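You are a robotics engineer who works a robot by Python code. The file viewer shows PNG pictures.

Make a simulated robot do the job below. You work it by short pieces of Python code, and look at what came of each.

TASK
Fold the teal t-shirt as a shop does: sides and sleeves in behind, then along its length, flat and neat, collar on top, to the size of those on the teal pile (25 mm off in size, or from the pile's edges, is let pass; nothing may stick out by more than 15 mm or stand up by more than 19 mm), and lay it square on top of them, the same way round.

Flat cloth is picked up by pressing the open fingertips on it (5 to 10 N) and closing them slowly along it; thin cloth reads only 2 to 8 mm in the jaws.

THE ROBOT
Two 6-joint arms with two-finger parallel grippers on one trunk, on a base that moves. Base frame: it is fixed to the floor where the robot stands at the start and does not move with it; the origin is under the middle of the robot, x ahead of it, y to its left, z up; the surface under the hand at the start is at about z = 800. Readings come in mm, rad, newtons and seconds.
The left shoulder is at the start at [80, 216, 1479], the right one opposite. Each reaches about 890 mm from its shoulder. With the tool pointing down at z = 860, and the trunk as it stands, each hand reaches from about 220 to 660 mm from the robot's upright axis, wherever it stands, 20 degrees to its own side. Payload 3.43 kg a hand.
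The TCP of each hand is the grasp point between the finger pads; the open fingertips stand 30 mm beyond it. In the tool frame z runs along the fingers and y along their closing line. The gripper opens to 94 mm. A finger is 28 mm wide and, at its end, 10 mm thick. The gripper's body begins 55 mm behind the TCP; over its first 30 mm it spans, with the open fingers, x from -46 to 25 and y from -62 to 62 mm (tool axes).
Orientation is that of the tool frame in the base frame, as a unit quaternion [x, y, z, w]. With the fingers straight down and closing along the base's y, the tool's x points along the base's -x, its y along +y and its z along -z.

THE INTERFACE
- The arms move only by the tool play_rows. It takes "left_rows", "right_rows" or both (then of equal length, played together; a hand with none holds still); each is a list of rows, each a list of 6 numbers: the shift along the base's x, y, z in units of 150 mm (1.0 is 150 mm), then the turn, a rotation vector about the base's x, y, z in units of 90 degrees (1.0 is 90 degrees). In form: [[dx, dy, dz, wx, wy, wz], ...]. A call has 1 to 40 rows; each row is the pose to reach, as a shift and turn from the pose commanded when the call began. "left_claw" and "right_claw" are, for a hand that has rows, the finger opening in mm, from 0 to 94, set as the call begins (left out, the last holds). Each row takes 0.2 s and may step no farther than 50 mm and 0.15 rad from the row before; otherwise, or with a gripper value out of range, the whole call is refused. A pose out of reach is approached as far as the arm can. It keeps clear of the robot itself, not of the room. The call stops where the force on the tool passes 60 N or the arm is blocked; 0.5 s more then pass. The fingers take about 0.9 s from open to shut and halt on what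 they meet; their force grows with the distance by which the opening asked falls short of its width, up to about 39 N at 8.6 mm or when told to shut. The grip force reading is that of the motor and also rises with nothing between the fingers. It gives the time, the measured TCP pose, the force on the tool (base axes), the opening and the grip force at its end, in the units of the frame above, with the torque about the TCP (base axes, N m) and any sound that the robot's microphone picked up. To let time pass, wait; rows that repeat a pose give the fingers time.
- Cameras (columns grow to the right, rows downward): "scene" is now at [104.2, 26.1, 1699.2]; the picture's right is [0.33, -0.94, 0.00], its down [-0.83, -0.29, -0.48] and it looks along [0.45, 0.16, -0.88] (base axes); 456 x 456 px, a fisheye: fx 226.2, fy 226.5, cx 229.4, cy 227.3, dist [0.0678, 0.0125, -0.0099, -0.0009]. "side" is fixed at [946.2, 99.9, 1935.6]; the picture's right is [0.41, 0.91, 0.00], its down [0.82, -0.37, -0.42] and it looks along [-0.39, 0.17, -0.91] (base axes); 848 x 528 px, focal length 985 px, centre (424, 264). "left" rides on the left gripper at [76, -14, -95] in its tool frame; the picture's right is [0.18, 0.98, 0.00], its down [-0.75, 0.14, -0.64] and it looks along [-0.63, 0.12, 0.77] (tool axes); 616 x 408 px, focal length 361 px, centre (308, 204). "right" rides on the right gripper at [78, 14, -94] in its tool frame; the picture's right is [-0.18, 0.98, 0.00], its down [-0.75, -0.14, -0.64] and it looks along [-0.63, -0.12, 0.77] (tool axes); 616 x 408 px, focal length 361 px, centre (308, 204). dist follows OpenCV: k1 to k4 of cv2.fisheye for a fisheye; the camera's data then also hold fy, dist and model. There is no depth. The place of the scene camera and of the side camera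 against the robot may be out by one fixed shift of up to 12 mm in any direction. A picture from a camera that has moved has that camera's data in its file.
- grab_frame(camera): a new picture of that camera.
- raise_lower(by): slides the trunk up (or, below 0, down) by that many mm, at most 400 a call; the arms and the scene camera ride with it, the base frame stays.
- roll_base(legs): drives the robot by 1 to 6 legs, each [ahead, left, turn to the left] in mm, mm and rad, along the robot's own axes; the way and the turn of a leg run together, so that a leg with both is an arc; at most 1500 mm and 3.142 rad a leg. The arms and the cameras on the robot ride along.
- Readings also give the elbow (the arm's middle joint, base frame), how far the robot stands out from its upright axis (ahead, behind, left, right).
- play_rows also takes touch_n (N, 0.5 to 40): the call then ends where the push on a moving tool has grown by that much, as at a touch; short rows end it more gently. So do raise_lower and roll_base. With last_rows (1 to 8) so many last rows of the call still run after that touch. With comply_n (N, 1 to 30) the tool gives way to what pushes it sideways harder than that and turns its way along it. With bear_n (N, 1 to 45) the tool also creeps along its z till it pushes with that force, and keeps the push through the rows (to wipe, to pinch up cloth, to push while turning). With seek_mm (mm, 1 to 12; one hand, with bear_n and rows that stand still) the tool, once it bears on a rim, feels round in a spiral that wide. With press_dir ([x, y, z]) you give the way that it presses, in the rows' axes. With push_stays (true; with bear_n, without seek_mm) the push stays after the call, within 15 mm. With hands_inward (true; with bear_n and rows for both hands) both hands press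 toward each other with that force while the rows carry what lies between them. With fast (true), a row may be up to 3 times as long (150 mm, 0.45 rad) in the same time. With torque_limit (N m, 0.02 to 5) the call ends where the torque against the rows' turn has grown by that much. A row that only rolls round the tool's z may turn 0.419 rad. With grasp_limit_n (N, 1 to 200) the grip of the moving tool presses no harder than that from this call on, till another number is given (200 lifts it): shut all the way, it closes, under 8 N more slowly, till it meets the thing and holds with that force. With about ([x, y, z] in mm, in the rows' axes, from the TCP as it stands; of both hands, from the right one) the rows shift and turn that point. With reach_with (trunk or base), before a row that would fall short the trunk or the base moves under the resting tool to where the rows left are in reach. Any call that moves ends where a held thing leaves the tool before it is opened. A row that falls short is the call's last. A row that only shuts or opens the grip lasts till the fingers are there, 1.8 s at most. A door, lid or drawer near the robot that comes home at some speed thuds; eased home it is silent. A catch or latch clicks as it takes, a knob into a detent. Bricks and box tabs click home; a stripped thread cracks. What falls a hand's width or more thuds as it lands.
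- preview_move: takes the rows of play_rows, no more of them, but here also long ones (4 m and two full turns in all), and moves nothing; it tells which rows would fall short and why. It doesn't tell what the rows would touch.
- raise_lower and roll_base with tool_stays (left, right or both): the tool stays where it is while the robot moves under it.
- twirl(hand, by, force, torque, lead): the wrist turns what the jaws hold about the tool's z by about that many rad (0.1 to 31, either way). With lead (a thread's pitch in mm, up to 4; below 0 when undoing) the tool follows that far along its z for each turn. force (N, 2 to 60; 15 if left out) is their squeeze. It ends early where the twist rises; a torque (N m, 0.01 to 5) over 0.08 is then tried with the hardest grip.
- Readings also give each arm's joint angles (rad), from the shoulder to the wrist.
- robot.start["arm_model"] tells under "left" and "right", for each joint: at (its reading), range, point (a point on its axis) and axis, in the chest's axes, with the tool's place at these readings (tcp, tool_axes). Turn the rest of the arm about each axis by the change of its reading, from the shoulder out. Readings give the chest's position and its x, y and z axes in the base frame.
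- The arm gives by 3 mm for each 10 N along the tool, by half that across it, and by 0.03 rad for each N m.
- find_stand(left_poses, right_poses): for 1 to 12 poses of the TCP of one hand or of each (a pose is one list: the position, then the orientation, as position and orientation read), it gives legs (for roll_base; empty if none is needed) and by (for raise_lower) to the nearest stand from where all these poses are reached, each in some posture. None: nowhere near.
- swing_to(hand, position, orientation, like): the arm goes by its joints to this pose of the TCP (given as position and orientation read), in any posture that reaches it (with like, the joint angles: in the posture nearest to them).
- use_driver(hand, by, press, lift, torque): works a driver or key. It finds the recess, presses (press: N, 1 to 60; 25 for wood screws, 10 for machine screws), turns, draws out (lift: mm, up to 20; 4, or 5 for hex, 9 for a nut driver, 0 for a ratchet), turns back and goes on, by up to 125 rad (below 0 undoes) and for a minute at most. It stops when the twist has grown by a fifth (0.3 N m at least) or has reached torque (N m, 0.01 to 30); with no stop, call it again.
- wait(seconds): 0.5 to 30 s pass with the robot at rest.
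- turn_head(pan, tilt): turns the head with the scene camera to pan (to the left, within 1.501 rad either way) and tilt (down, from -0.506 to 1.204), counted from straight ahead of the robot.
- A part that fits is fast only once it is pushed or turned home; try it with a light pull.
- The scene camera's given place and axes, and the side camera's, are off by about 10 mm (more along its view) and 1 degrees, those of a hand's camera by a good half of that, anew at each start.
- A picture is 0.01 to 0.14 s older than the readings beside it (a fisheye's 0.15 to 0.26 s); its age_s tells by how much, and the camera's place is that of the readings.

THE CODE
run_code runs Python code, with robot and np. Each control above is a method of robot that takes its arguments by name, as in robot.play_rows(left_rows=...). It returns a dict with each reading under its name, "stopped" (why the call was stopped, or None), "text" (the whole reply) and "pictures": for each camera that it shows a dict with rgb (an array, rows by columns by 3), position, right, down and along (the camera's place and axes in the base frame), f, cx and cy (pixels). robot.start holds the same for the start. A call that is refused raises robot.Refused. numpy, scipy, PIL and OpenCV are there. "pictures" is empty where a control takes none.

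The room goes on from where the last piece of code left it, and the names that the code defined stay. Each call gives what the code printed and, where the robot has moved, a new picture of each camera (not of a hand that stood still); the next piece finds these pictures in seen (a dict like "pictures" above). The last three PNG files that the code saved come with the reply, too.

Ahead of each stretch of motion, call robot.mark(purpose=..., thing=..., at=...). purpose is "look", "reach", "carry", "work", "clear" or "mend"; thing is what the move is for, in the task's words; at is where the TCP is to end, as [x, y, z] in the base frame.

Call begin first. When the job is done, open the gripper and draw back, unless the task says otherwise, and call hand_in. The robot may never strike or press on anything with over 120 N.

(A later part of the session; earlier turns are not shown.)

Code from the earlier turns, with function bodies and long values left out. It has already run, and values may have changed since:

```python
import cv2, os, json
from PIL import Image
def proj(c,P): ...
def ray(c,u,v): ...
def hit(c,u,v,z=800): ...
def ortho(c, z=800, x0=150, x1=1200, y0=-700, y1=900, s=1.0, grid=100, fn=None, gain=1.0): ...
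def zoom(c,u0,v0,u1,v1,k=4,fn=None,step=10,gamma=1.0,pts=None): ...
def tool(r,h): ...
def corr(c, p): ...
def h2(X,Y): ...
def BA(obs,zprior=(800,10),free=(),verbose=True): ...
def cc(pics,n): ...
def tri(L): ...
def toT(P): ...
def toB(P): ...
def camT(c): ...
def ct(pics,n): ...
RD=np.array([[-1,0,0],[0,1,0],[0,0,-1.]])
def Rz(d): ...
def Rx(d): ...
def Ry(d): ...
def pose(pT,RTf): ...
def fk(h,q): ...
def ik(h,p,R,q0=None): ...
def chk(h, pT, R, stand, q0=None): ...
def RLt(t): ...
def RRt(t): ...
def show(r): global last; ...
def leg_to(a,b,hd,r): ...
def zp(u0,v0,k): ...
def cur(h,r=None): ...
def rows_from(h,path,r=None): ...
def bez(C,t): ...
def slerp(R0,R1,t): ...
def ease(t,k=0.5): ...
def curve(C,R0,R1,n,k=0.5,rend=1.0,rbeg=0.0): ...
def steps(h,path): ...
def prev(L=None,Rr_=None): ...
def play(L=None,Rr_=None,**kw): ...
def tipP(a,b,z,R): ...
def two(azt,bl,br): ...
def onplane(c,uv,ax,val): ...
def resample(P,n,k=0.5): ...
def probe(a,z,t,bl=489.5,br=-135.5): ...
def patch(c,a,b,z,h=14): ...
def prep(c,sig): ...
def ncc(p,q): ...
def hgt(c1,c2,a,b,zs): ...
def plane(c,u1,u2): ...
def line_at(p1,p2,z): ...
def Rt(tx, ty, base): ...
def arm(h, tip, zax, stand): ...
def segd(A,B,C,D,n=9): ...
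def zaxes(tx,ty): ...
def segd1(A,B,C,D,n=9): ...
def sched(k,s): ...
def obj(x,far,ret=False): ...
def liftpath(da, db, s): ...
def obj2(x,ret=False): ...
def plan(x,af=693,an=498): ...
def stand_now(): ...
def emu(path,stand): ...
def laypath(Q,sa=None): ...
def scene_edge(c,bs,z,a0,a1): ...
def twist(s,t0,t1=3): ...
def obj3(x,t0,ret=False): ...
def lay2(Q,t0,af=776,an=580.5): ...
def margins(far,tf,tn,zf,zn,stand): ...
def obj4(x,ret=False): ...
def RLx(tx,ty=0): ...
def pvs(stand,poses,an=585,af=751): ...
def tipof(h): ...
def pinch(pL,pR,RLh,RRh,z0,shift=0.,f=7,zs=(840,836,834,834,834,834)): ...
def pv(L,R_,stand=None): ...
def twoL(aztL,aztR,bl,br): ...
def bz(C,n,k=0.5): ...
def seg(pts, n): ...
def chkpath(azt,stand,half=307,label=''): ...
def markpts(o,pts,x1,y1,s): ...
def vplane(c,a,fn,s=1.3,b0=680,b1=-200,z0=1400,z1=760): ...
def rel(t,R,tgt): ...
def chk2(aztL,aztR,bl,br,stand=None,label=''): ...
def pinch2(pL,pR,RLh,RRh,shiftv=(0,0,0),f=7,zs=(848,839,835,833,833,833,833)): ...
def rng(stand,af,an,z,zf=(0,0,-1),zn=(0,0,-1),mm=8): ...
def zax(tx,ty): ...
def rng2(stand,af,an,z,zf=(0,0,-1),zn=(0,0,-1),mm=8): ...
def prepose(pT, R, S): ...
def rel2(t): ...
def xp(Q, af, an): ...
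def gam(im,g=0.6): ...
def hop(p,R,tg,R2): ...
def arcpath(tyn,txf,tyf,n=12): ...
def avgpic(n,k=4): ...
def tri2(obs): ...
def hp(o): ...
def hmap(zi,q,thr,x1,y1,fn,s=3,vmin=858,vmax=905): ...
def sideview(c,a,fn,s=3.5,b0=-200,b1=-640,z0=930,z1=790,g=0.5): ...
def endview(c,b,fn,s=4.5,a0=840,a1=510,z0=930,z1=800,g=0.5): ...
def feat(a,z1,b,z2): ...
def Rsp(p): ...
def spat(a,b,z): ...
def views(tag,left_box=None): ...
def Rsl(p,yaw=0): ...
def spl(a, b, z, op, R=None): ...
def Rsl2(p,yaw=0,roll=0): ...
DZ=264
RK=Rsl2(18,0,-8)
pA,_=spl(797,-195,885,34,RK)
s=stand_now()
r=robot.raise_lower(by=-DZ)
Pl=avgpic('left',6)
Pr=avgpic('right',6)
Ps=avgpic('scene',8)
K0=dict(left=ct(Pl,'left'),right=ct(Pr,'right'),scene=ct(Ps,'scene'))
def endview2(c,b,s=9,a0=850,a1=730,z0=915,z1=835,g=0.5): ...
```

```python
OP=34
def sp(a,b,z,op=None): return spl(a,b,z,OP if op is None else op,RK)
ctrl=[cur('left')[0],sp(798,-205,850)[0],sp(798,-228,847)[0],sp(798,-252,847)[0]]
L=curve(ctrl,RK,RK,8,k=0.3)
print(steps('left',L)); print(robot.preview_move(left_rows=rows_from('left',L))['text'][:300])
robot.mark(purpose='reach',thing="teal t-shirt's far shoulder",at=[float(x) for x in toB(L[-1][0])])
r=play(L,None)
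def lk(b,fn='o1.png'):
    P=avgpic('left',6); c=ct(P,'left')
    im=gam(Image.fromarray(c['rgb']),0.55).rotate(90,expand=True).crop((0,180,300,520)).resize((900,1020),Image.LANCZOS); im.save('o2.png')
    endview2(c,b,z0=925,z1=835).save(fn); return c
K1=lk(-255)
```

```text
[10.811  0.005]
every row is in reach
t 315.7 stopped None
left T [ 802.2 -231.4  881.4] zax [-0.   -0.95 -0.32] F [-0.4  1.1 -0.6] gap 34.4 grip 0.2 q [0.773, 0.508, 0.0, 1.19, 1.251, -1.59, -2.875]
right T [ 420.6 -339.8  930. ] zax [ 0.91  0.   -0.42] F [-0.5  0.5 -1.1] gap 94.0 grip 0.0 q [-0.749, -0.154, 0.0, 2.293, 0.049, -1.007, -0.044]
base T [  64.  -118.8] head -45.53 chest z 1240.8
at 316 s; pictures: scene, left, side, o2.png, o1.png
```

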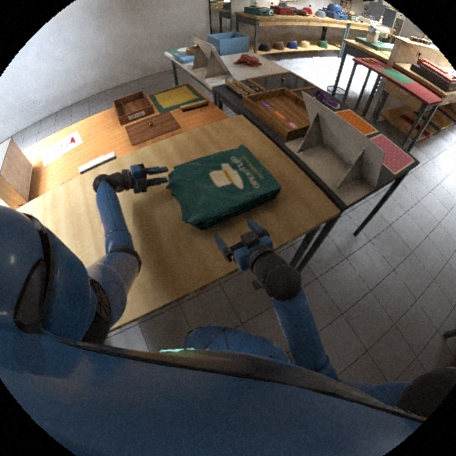

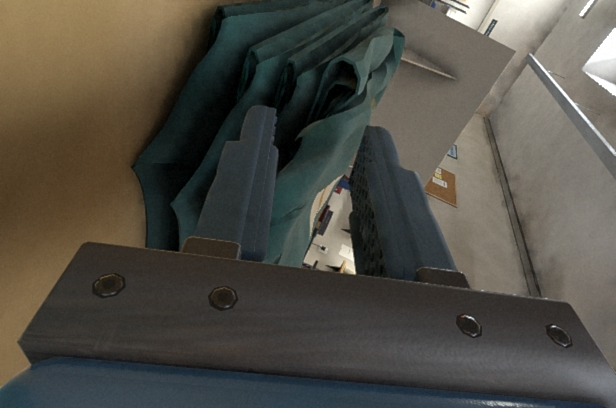

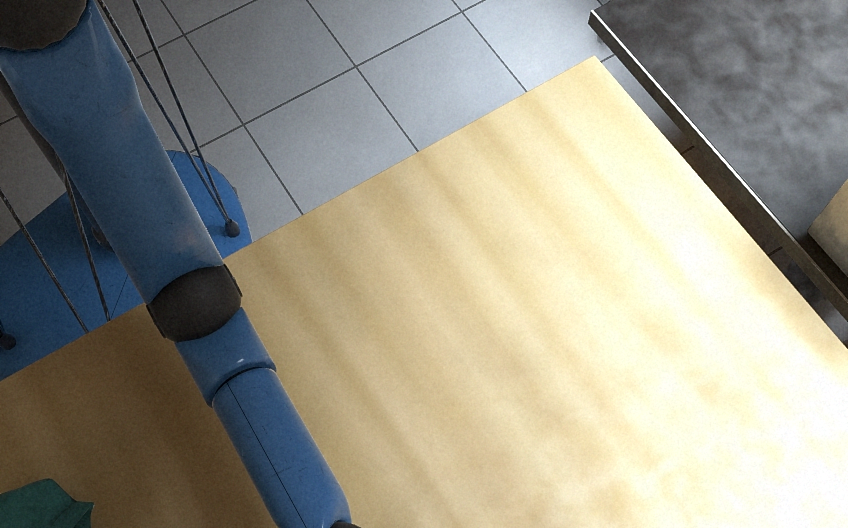

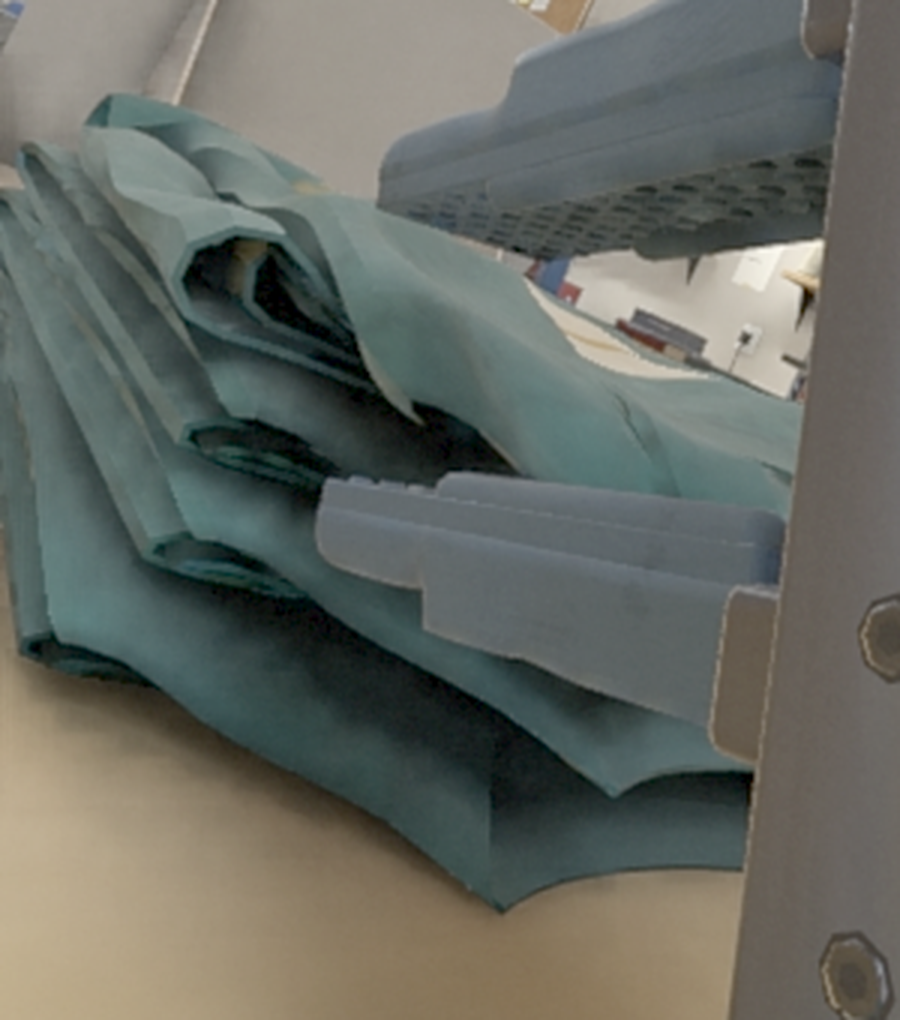

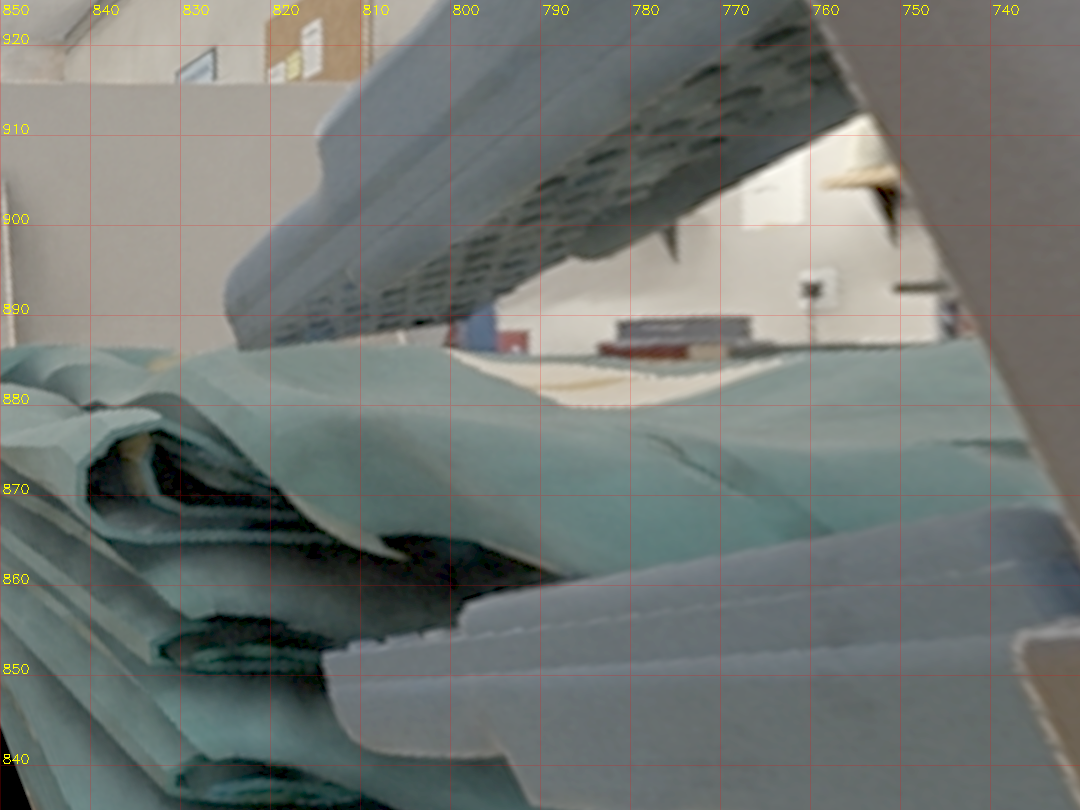

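```python
L=[sp(797,-258,848.5),sp(796.5,-264,853),sp(796,-269,860),sp(796,-273,867),sp(796,-278,873),sp(796,-285,876),sp(796,-294,876.5),sp(796,-303,876),sp(796,-310,875)]
print(steps('left',L)); print(robot.preview_move(left_rows=rows_from('left',L))['text'][:300])
robot.mark(purpose='reach',thing="teal t-shirt's far shoulder",at=[float(x) for x in toB(L[-1][0])])
r=play(L,None)
K2=lk(-300)
```

```text
[9.014 0.007]
every row is in reach
t 317.9 stopped None
left T [ 799.2 -290.6  909.3] zax [-0.   -0.95 -0.3 ] F [-1.2  1.3 -0.1] gap 34.4 grip 0.0 q [0.661, 0.517, 0.0, 1.257, 1.241, -1.508, -2.773]
right T [ 420.6 -339.8  929.9] zax [ 0.91  0.   -0.42] F [-0.5  0.5 -1.2] gap 94.0 grip 0.1 q [-0.749, -0.154, 0.0, 2.293, 0.049, -1.007, -0.044]
base T [  64.  -118.8] head -45.53 chest z 1240.8
at 318 s; pictures: scene, left, side, o2.png, o1.png
```

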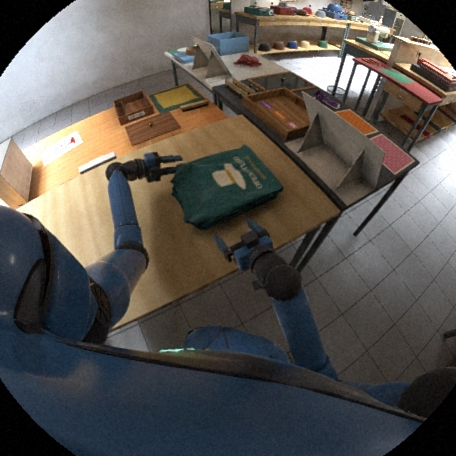

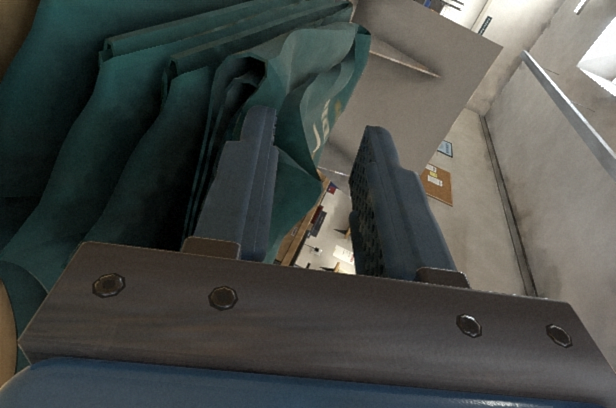

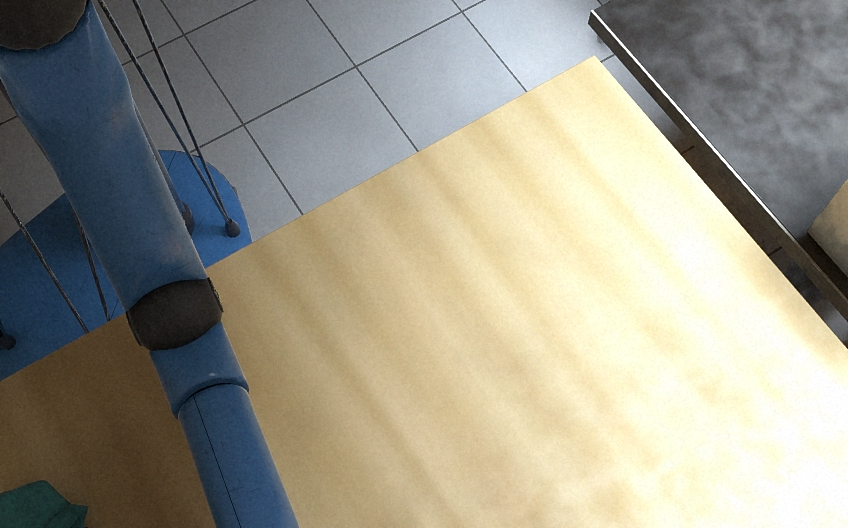

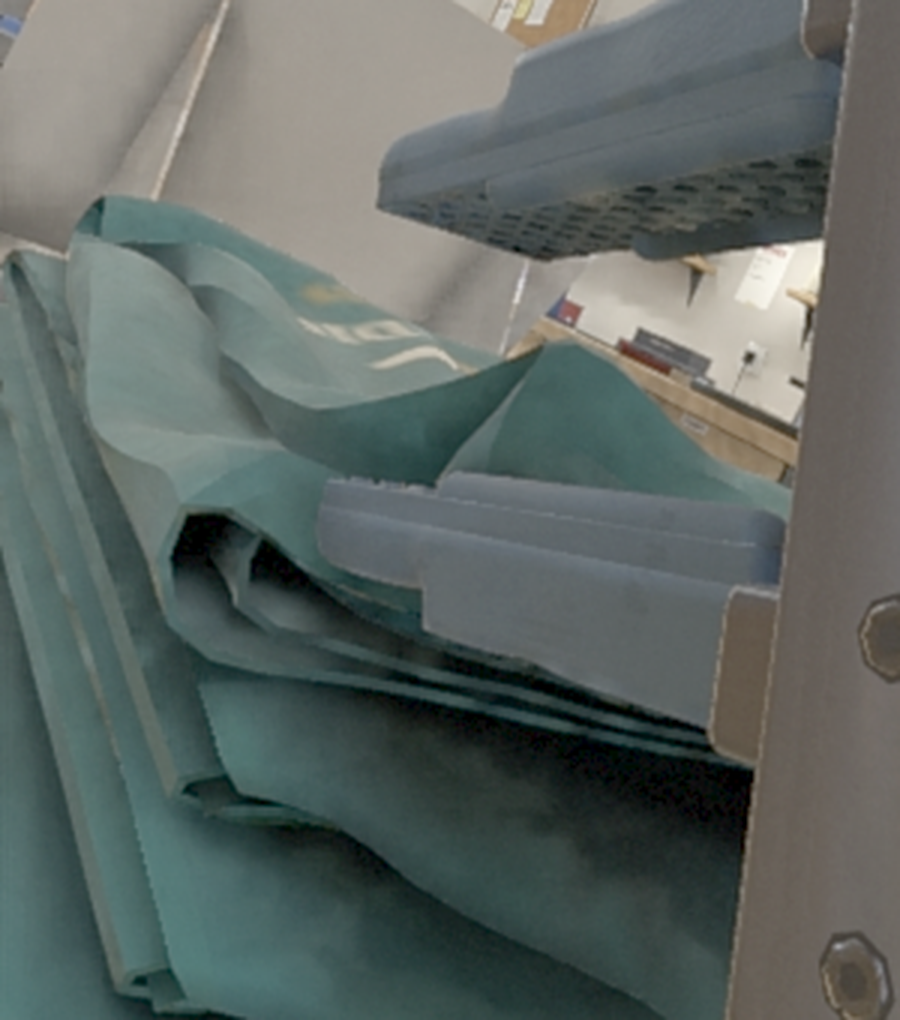

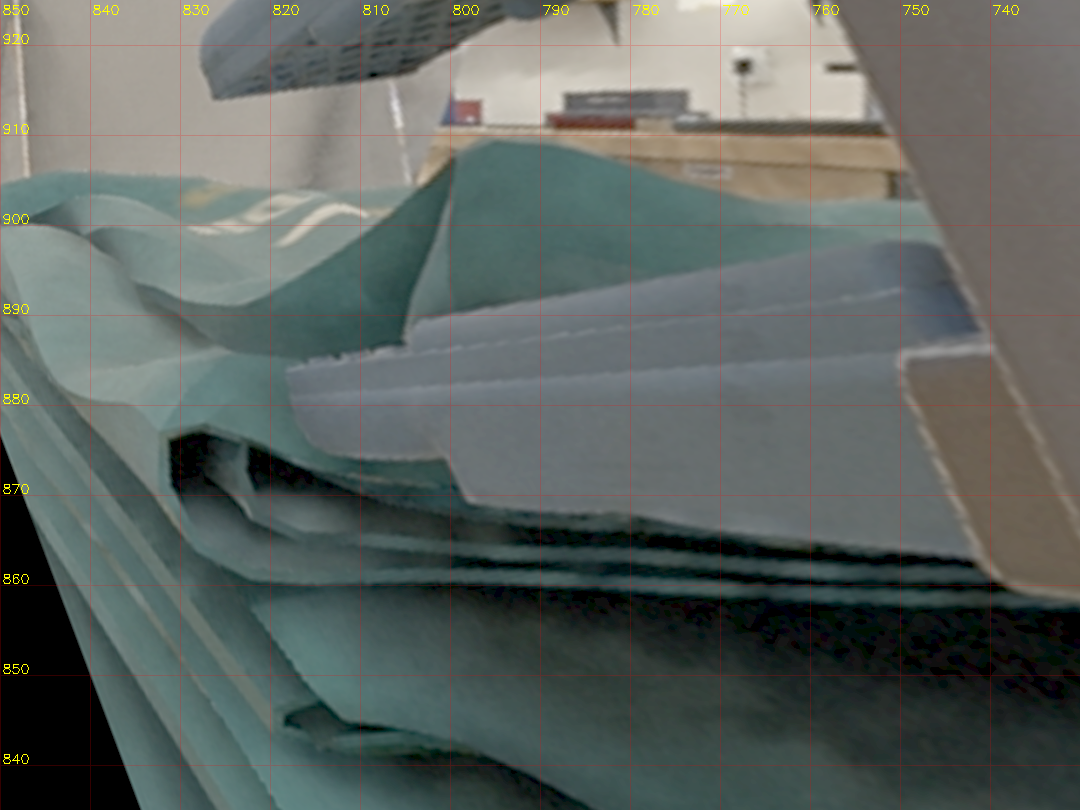

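```python
Pr=avgpic('right',6); Ps=avgpic('scene',8); Pd=avgpic('side',4)
K2a=dict(left=K2,right=ct(Pr,'right'),scene=ct(Ps,'scene'),side=ct(Pd,'side'))
A=ortho(K0['scene'],z=878,x0=480,x1=880,y0=-660,y1=-190,s=1.6,grid=50); B=ortho(K2a['scene'],z=878,x0=480,x1=880,y0=-660,y1=-190,s=1.6,grid=50)
gam(Image.fromarray(np.hstack([A,B])),0.55).save('o1.png')
sideview(K2a['right'],545,'o3.png',s=3.2,b0=-220,b1=-600,z0=940,z1=820,g=0.4)
c=K2a['right']; gam(Image.fromarray(c['rgb']),0.45).rotate(180).crop((60,230,340,408)).resize((1120,712),Image.LANCZOS).save('o2.png')
```

```text
at 318 s; pictures: o1.png, o3.png, o2.png
```

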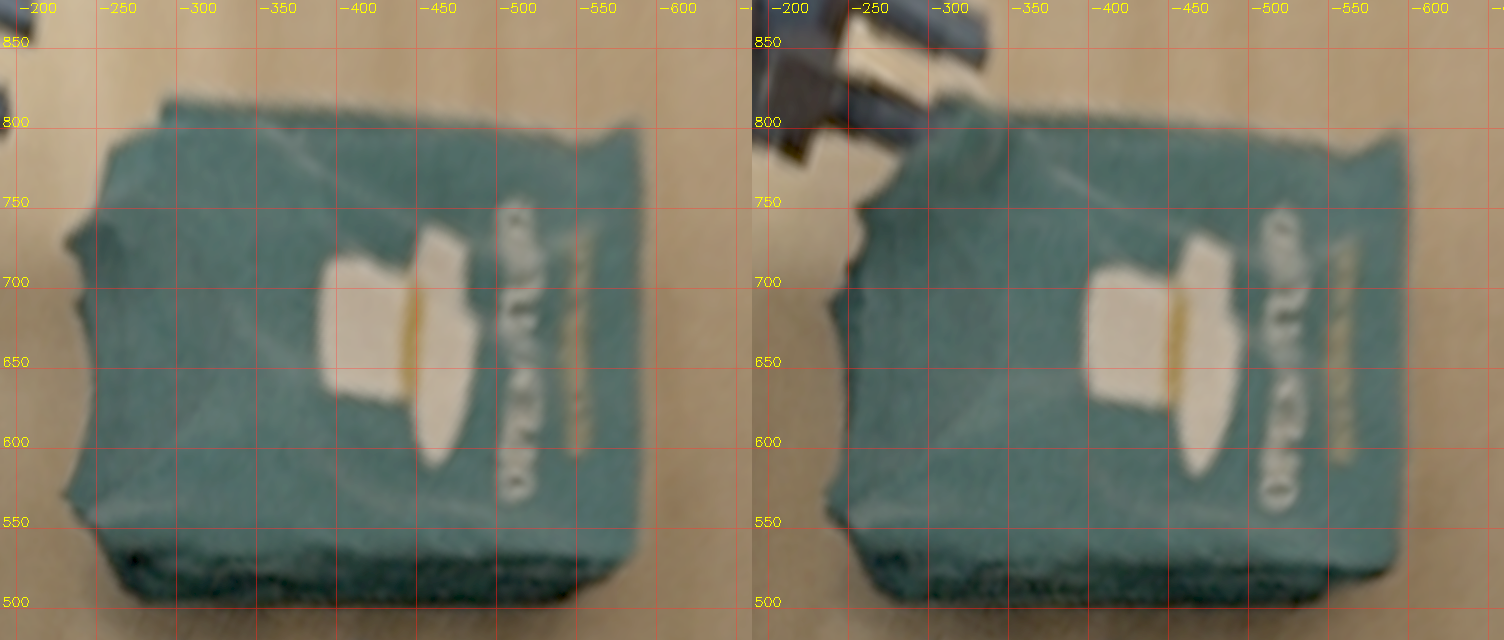

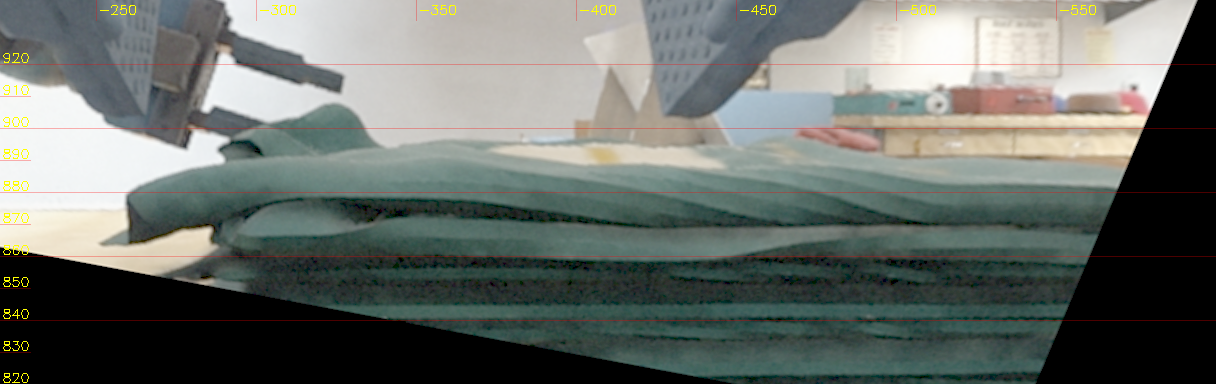

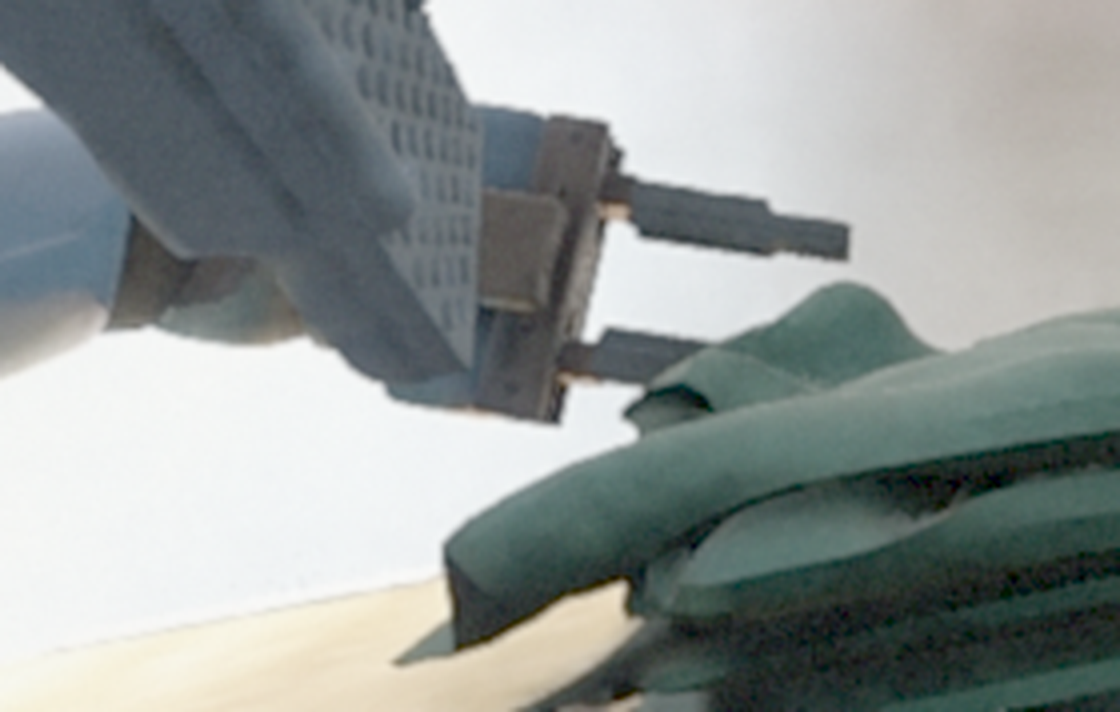

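```python
Rp=Rt(0,50,RD)
pP=tipP(638,-352,884,Rp)[0]
p0,R0=cur('right')
Rr_=curve([p0,p0+np.array([90,-5,40]),pP+np.array([-20,0,45]),pP],R0,Rp,11,k=0.3,rend=0.6)
pl0=cur('left')[0]; pl1=sp(797,-315,867)[0]
L=[(pl0,RK)]*7+[(pl0+(pl1-pl0)*t,RK) for t in (0.3,0.6,0.85,1)]
print(steps('right',Rr_),steps('left',L))
for p,R in Rr_: print((p+30*R[:,2]+14*R[:,0]).round(0),(p+R@np.array([78,14,-94])).round(0),(p+R@np.array([25,0,-55])).round(0))
pv(L,Rr_);
```

```text
[24.363  0.04 ] [2.64  0.006]
[ 460. -341.  911.] [ 320. -327.  911.] [ 379. -341.  940.]
[ 481. -342.  917.] [ 341. -328.  923.] [ 401. -342.  949.]
[ 503. -344.  921.] [ 364. -330.  932.] [ 425. -344.  957.]
[ 526. -345.  922.] [ 388. -331.  939.] [ 450. -345.  961.]
[ 549. -347.  921.] [ 411. -333.  943.] [ 474. -347.  962.]
[ 569. -349.  917.] [ 433. -335.  944.] [ 496. -349.  961.]
[ 588. -350.  910.] [ 452. -336.  941.] [ 516. -350.  956.]
[ 603. -351.  902.] [ 467. -337.  932.] [ 531. -351.  948.]
[ 615. -352.  892.] [ 479. -338.  923.] [ 543. -352.  938.]
[ 624. -352.  882.] [ 488. -338.  913.] [ 552. -352.  929.]
[ 629. -352.  873.] [ 493. -338.  904.] [ 557. -352.  919.]
every row is in reach
at 318 s; pictures: scene, side
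```

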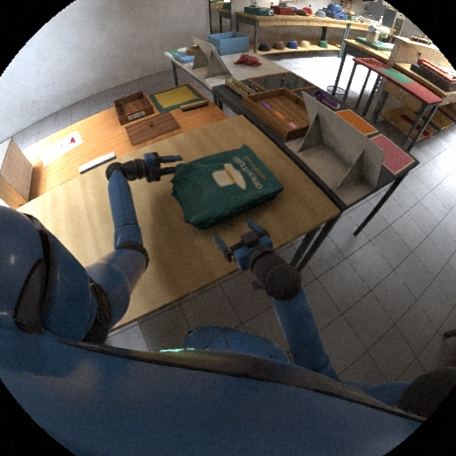

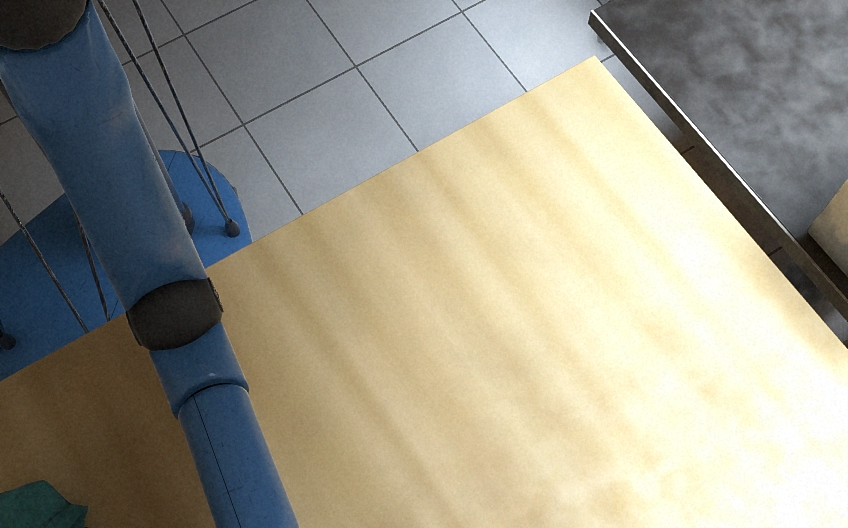

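```python
pP=tipP(638,-352,881,Rp)[0]
Rr_=curve([p0,p0+np.array([110,-5,40]),pP+np.array([0,0,60]),pP+np.array([0,0,30]),pP],R0,Rp,12,k=0.3,rend=0.5)
L=[(pl0,RK)]*8+[(pl0+(pl1-pl0)*t,RK) for t in (0.3,0.6,0.85,1)]
print(steps('right',Rr_),[(p+30*R[:,2]+14*R[:,0]).round(0).tolist() for p,R in Rr_[-5:]])
robot.mark(purpose='work',thing='teal t-shirt (steady it, press the hem flap)',at=[float(x) for x in toB(pP)])
r=play(L,Rr_,right_claw=60)
K3=lk(-300)
```

```text
[31.019  0.044] [[620.0, -351.0, 905.0], [626.0, -352.0, 896.0], [628.0, -352.0, 887.0], [629.0, -352.0, 878.0], [629.0, -352.0, 870.0]]
t 320.7 stopped None
left T [ 800.8 -294.1  902. ] zax [ 0.   -0.95 -0.31] F [-0.3  1.6  0.7] gap 34.2 grip 0.1 q [0.654, 0.524, 0.0, 1.225, 1.237, -1.496, -2.787]
right T [ 614.3 -352.3  900.9] zax [ 0.77 -0.   -0.64] F [-0.3 -0.3  0.5] gap 60.0 grip 0.1 q [-0.745, 0.443, 0.0, 1.573, 0.038, -1.141, -0.051]
base T [  64.  -118.8] head -45.53 chest z 1240.8
at 321 s; pictures: scene, right, left, side, o2.png, o1.png
```

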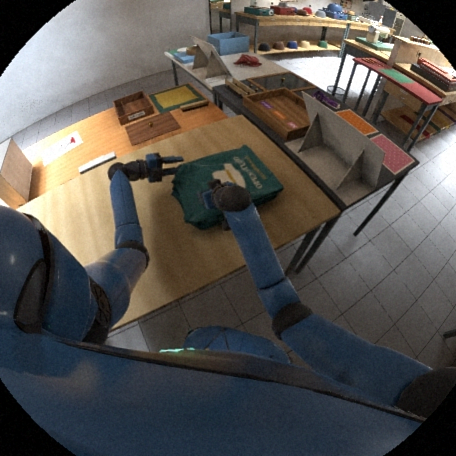

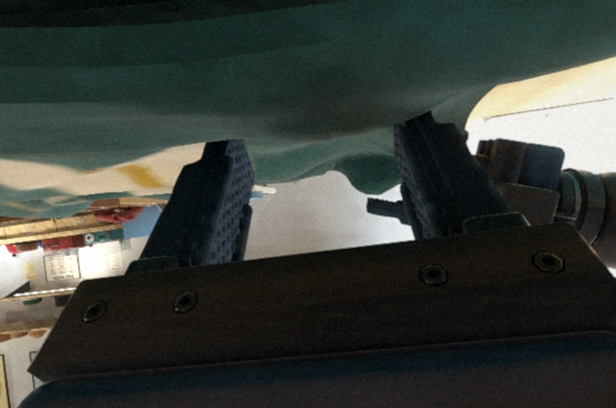

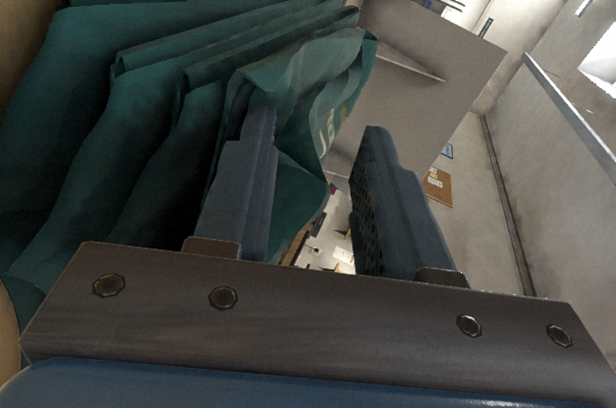

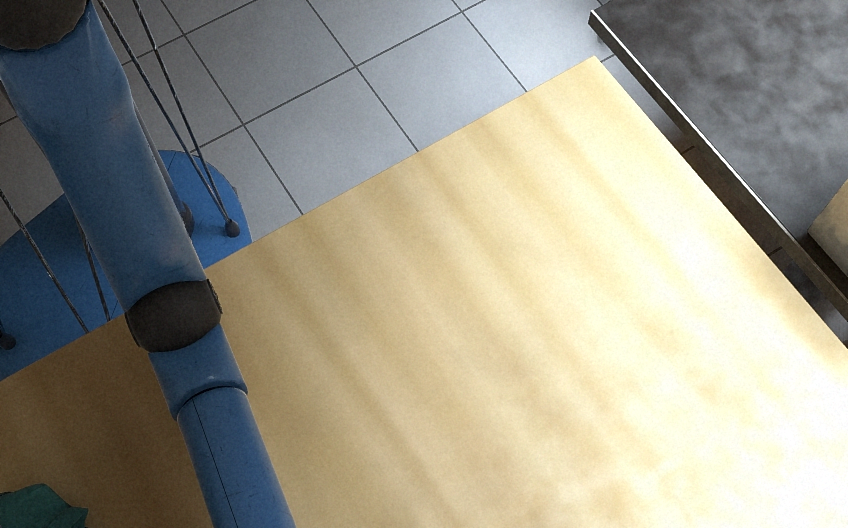

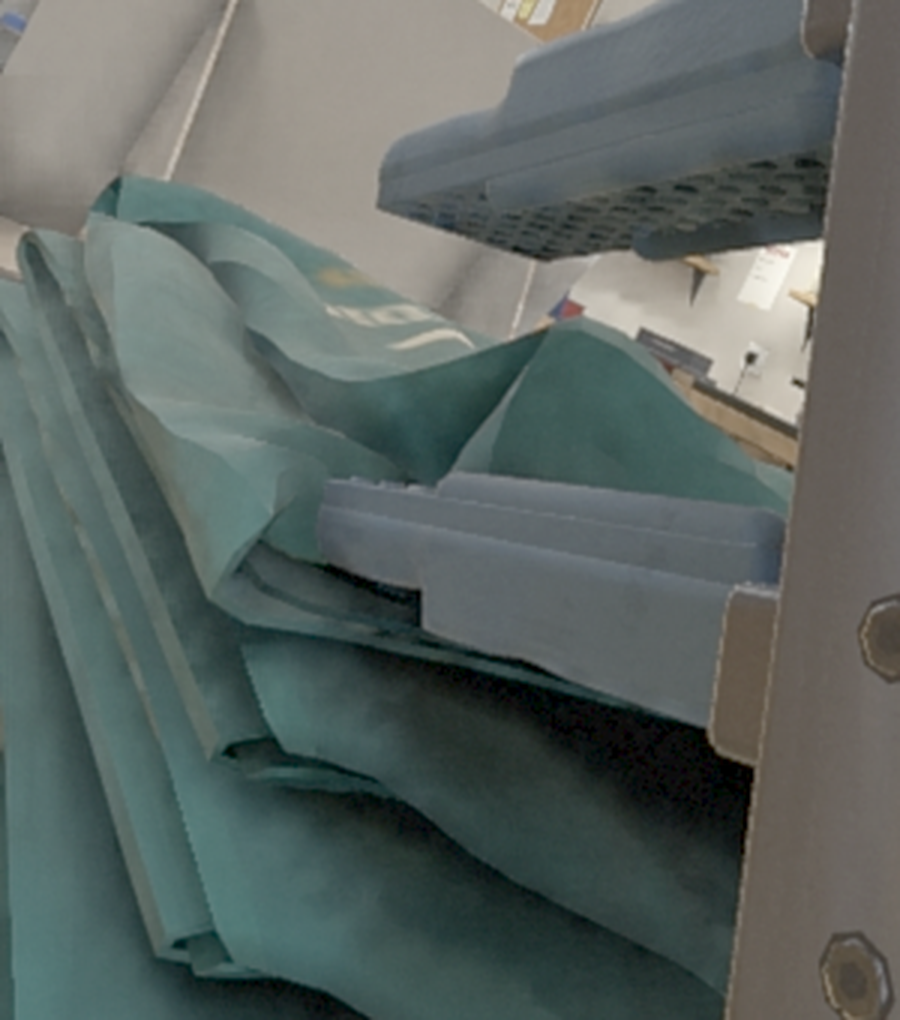

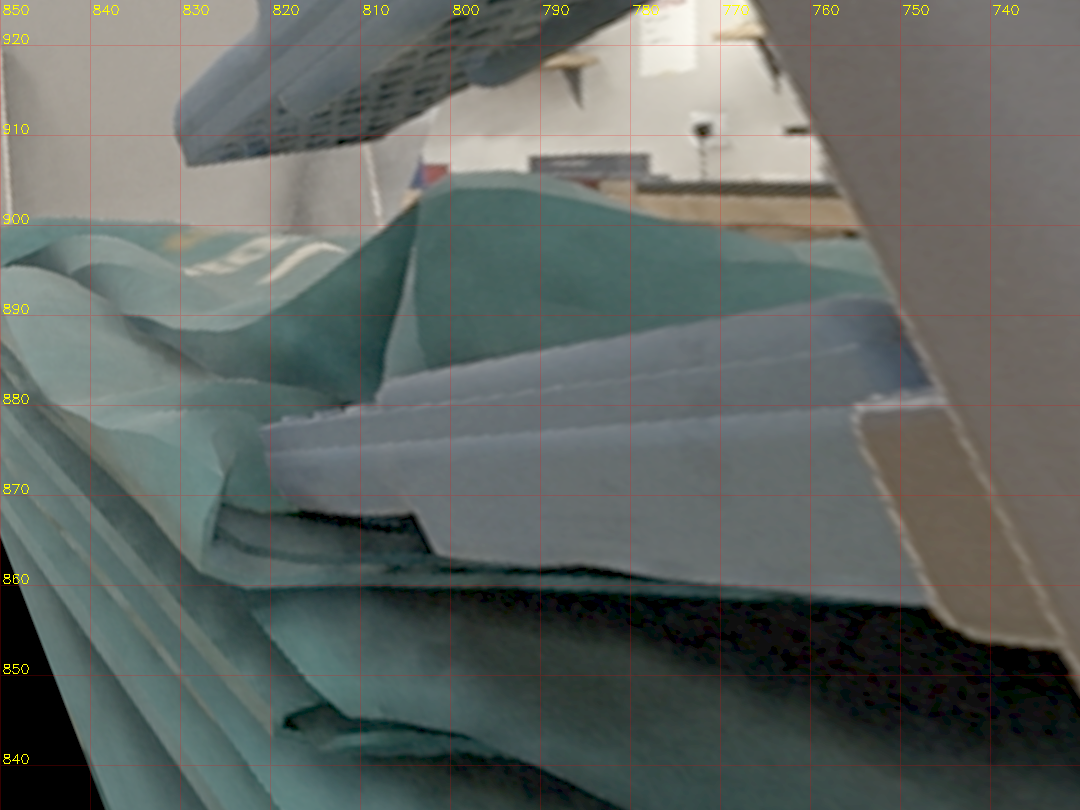

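```python
L=[sp(796,-315,865),sp(792,-315,865),sp(787,-314.5,865),sp(783,-314,865)]
pr=pP+np.array([0,0,-2.0])
robot.mark(purpose='work',thing="teal t-shirt's hem flap (roll it in)",at=[float(x) for x in toB(L[-1][0])])
r=play(L,[(pr,Rp)]*4)
K4=lk(-300)
```

```text
t 322.0 stopped None
left T [ 786.9 -293.7  900.2] zax [ 0.   -0.95 -0.31] F [ 0.7 -0.5  1. ] gap 34.0 grip 0.0 q [0.651, 0.476, 0.0, 1.299, 1.23, -1.499, -2.766]
right T [ 614.4 -352.   898.5] zax [ 0.77 -0.   -0.64] F [-0.6 -0.9  1.9] gap 60.0 grip 0.2 q [-0.745, 0.442, 0.0, 1.567, 0.042, -1.136, -0.047]
base T [  64.  -118.8] head -45.53 chest z 1240.8
at 322 s; pictures: scene, left, side, o2.png, o1.png
```

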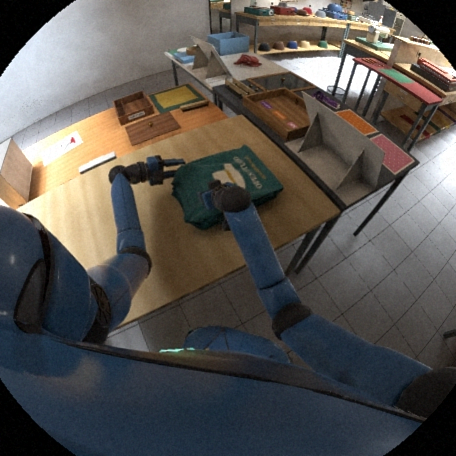

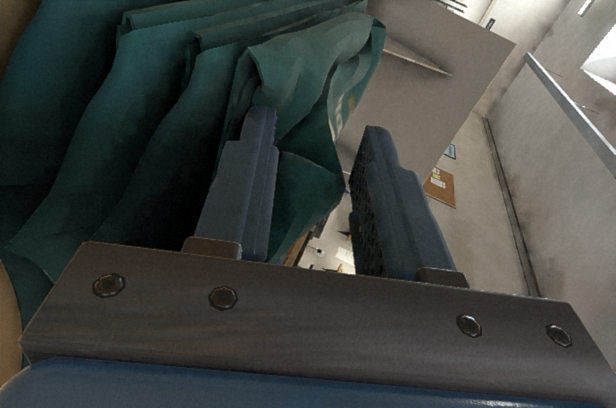

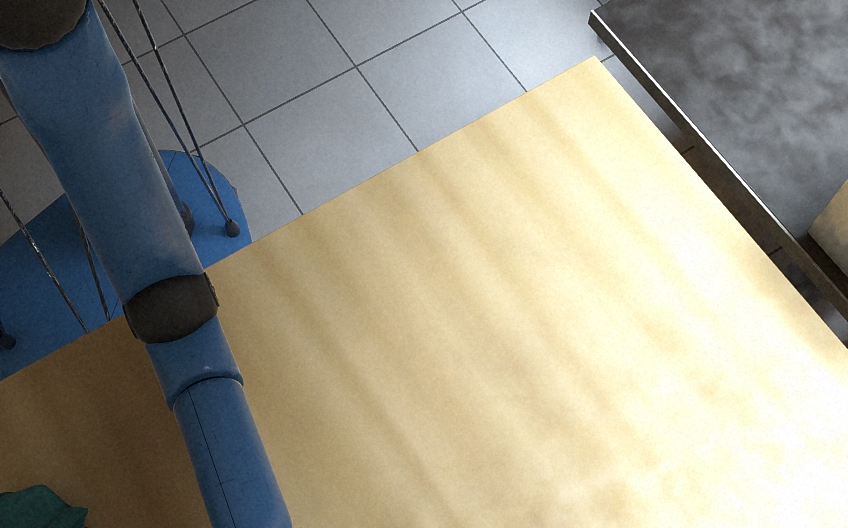

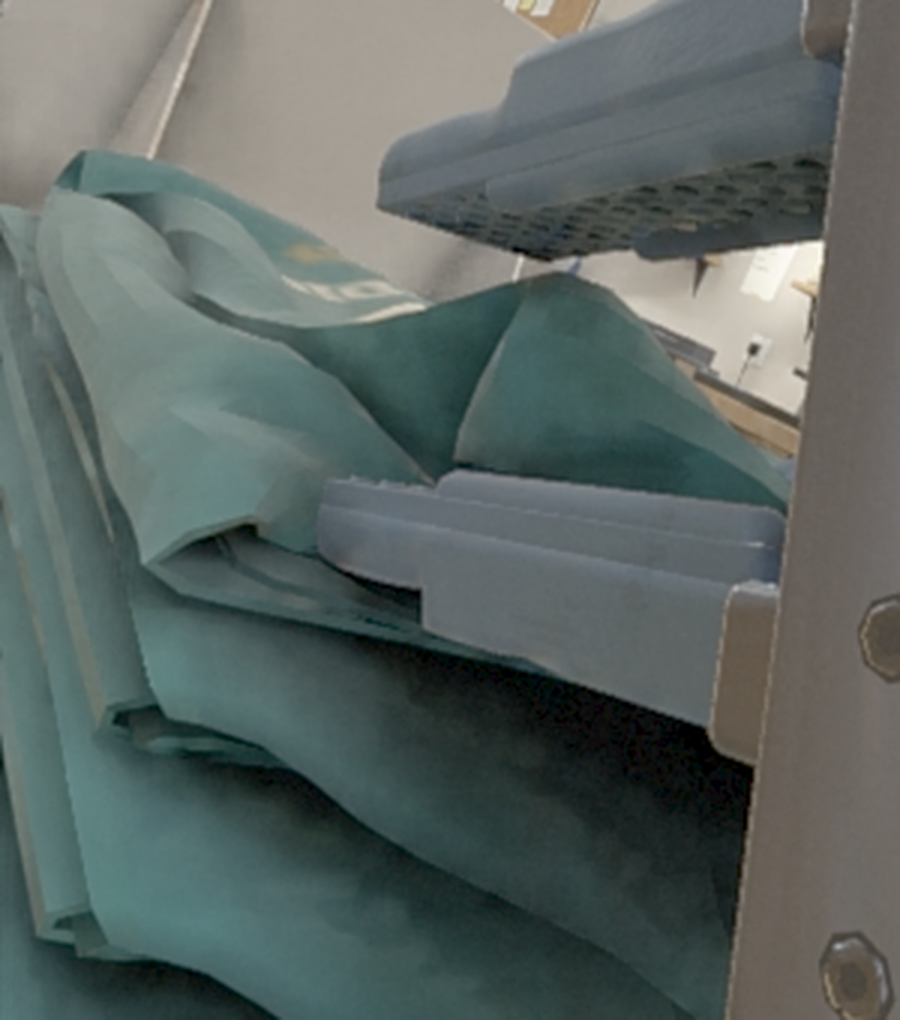

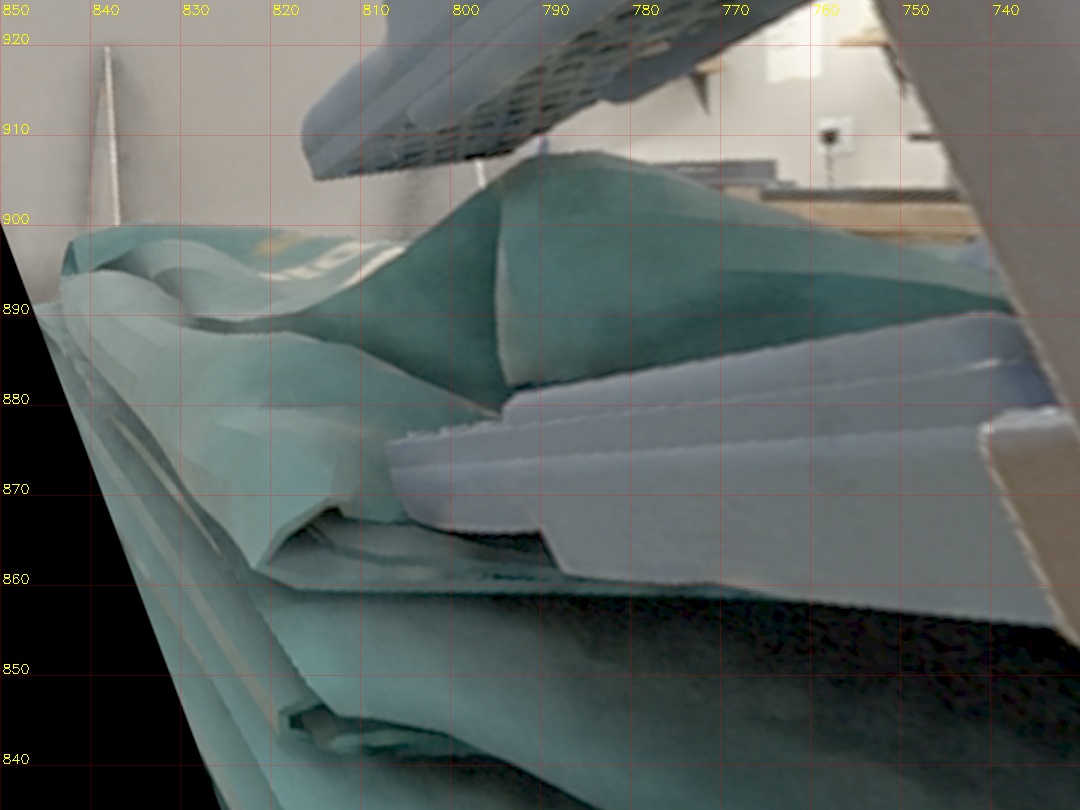

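```python
L=[sp(779,-312,864.5),sp(774.5,-309.5,864.5),sp(770,-307,864.5),sp(766,-305,864.5)]
robot.mark(purpose='work',thing="teal t-shirt's hem flap (roll it in)",at=[float(x) for x in toB(L[-1][0])])
r=play(L,None)
K5=lk(-300)
Ps=avgpic('scene',8); B=ortho(ct(Ps,'scene'),z=878,x0=480,x1=880,y0=-660,y1=-190,s=2,grid=50); gam(Image.fromarray(B),0.55).save('o3.png')
```

```text
t 323.2 stopped None
left T [ 769.5 -284.3  899.5] zax [ 0.   -0.95 -0.31] F [ 1.3 -1.4  1.6] gap 34.0 grip 0.1 q [0.667, 0.422, 0.0, 1.381, 1.237, -1.522, -2.735]
right T [ 614.2 -352.   898.7] zax [ 0.77 -0.   -0.64] F [-0.6 -1.   1.8] gap 60.0 grip 0.2 q [-0.744, 0.442, 0.0, 1.567, 0.042, -1.136, -0.047]
base T [  64.  -118.8] head -45.53 chest z 1240.8
at 324 s; pictures: scene, left, side, o2.png, o1.png, o3.png
```

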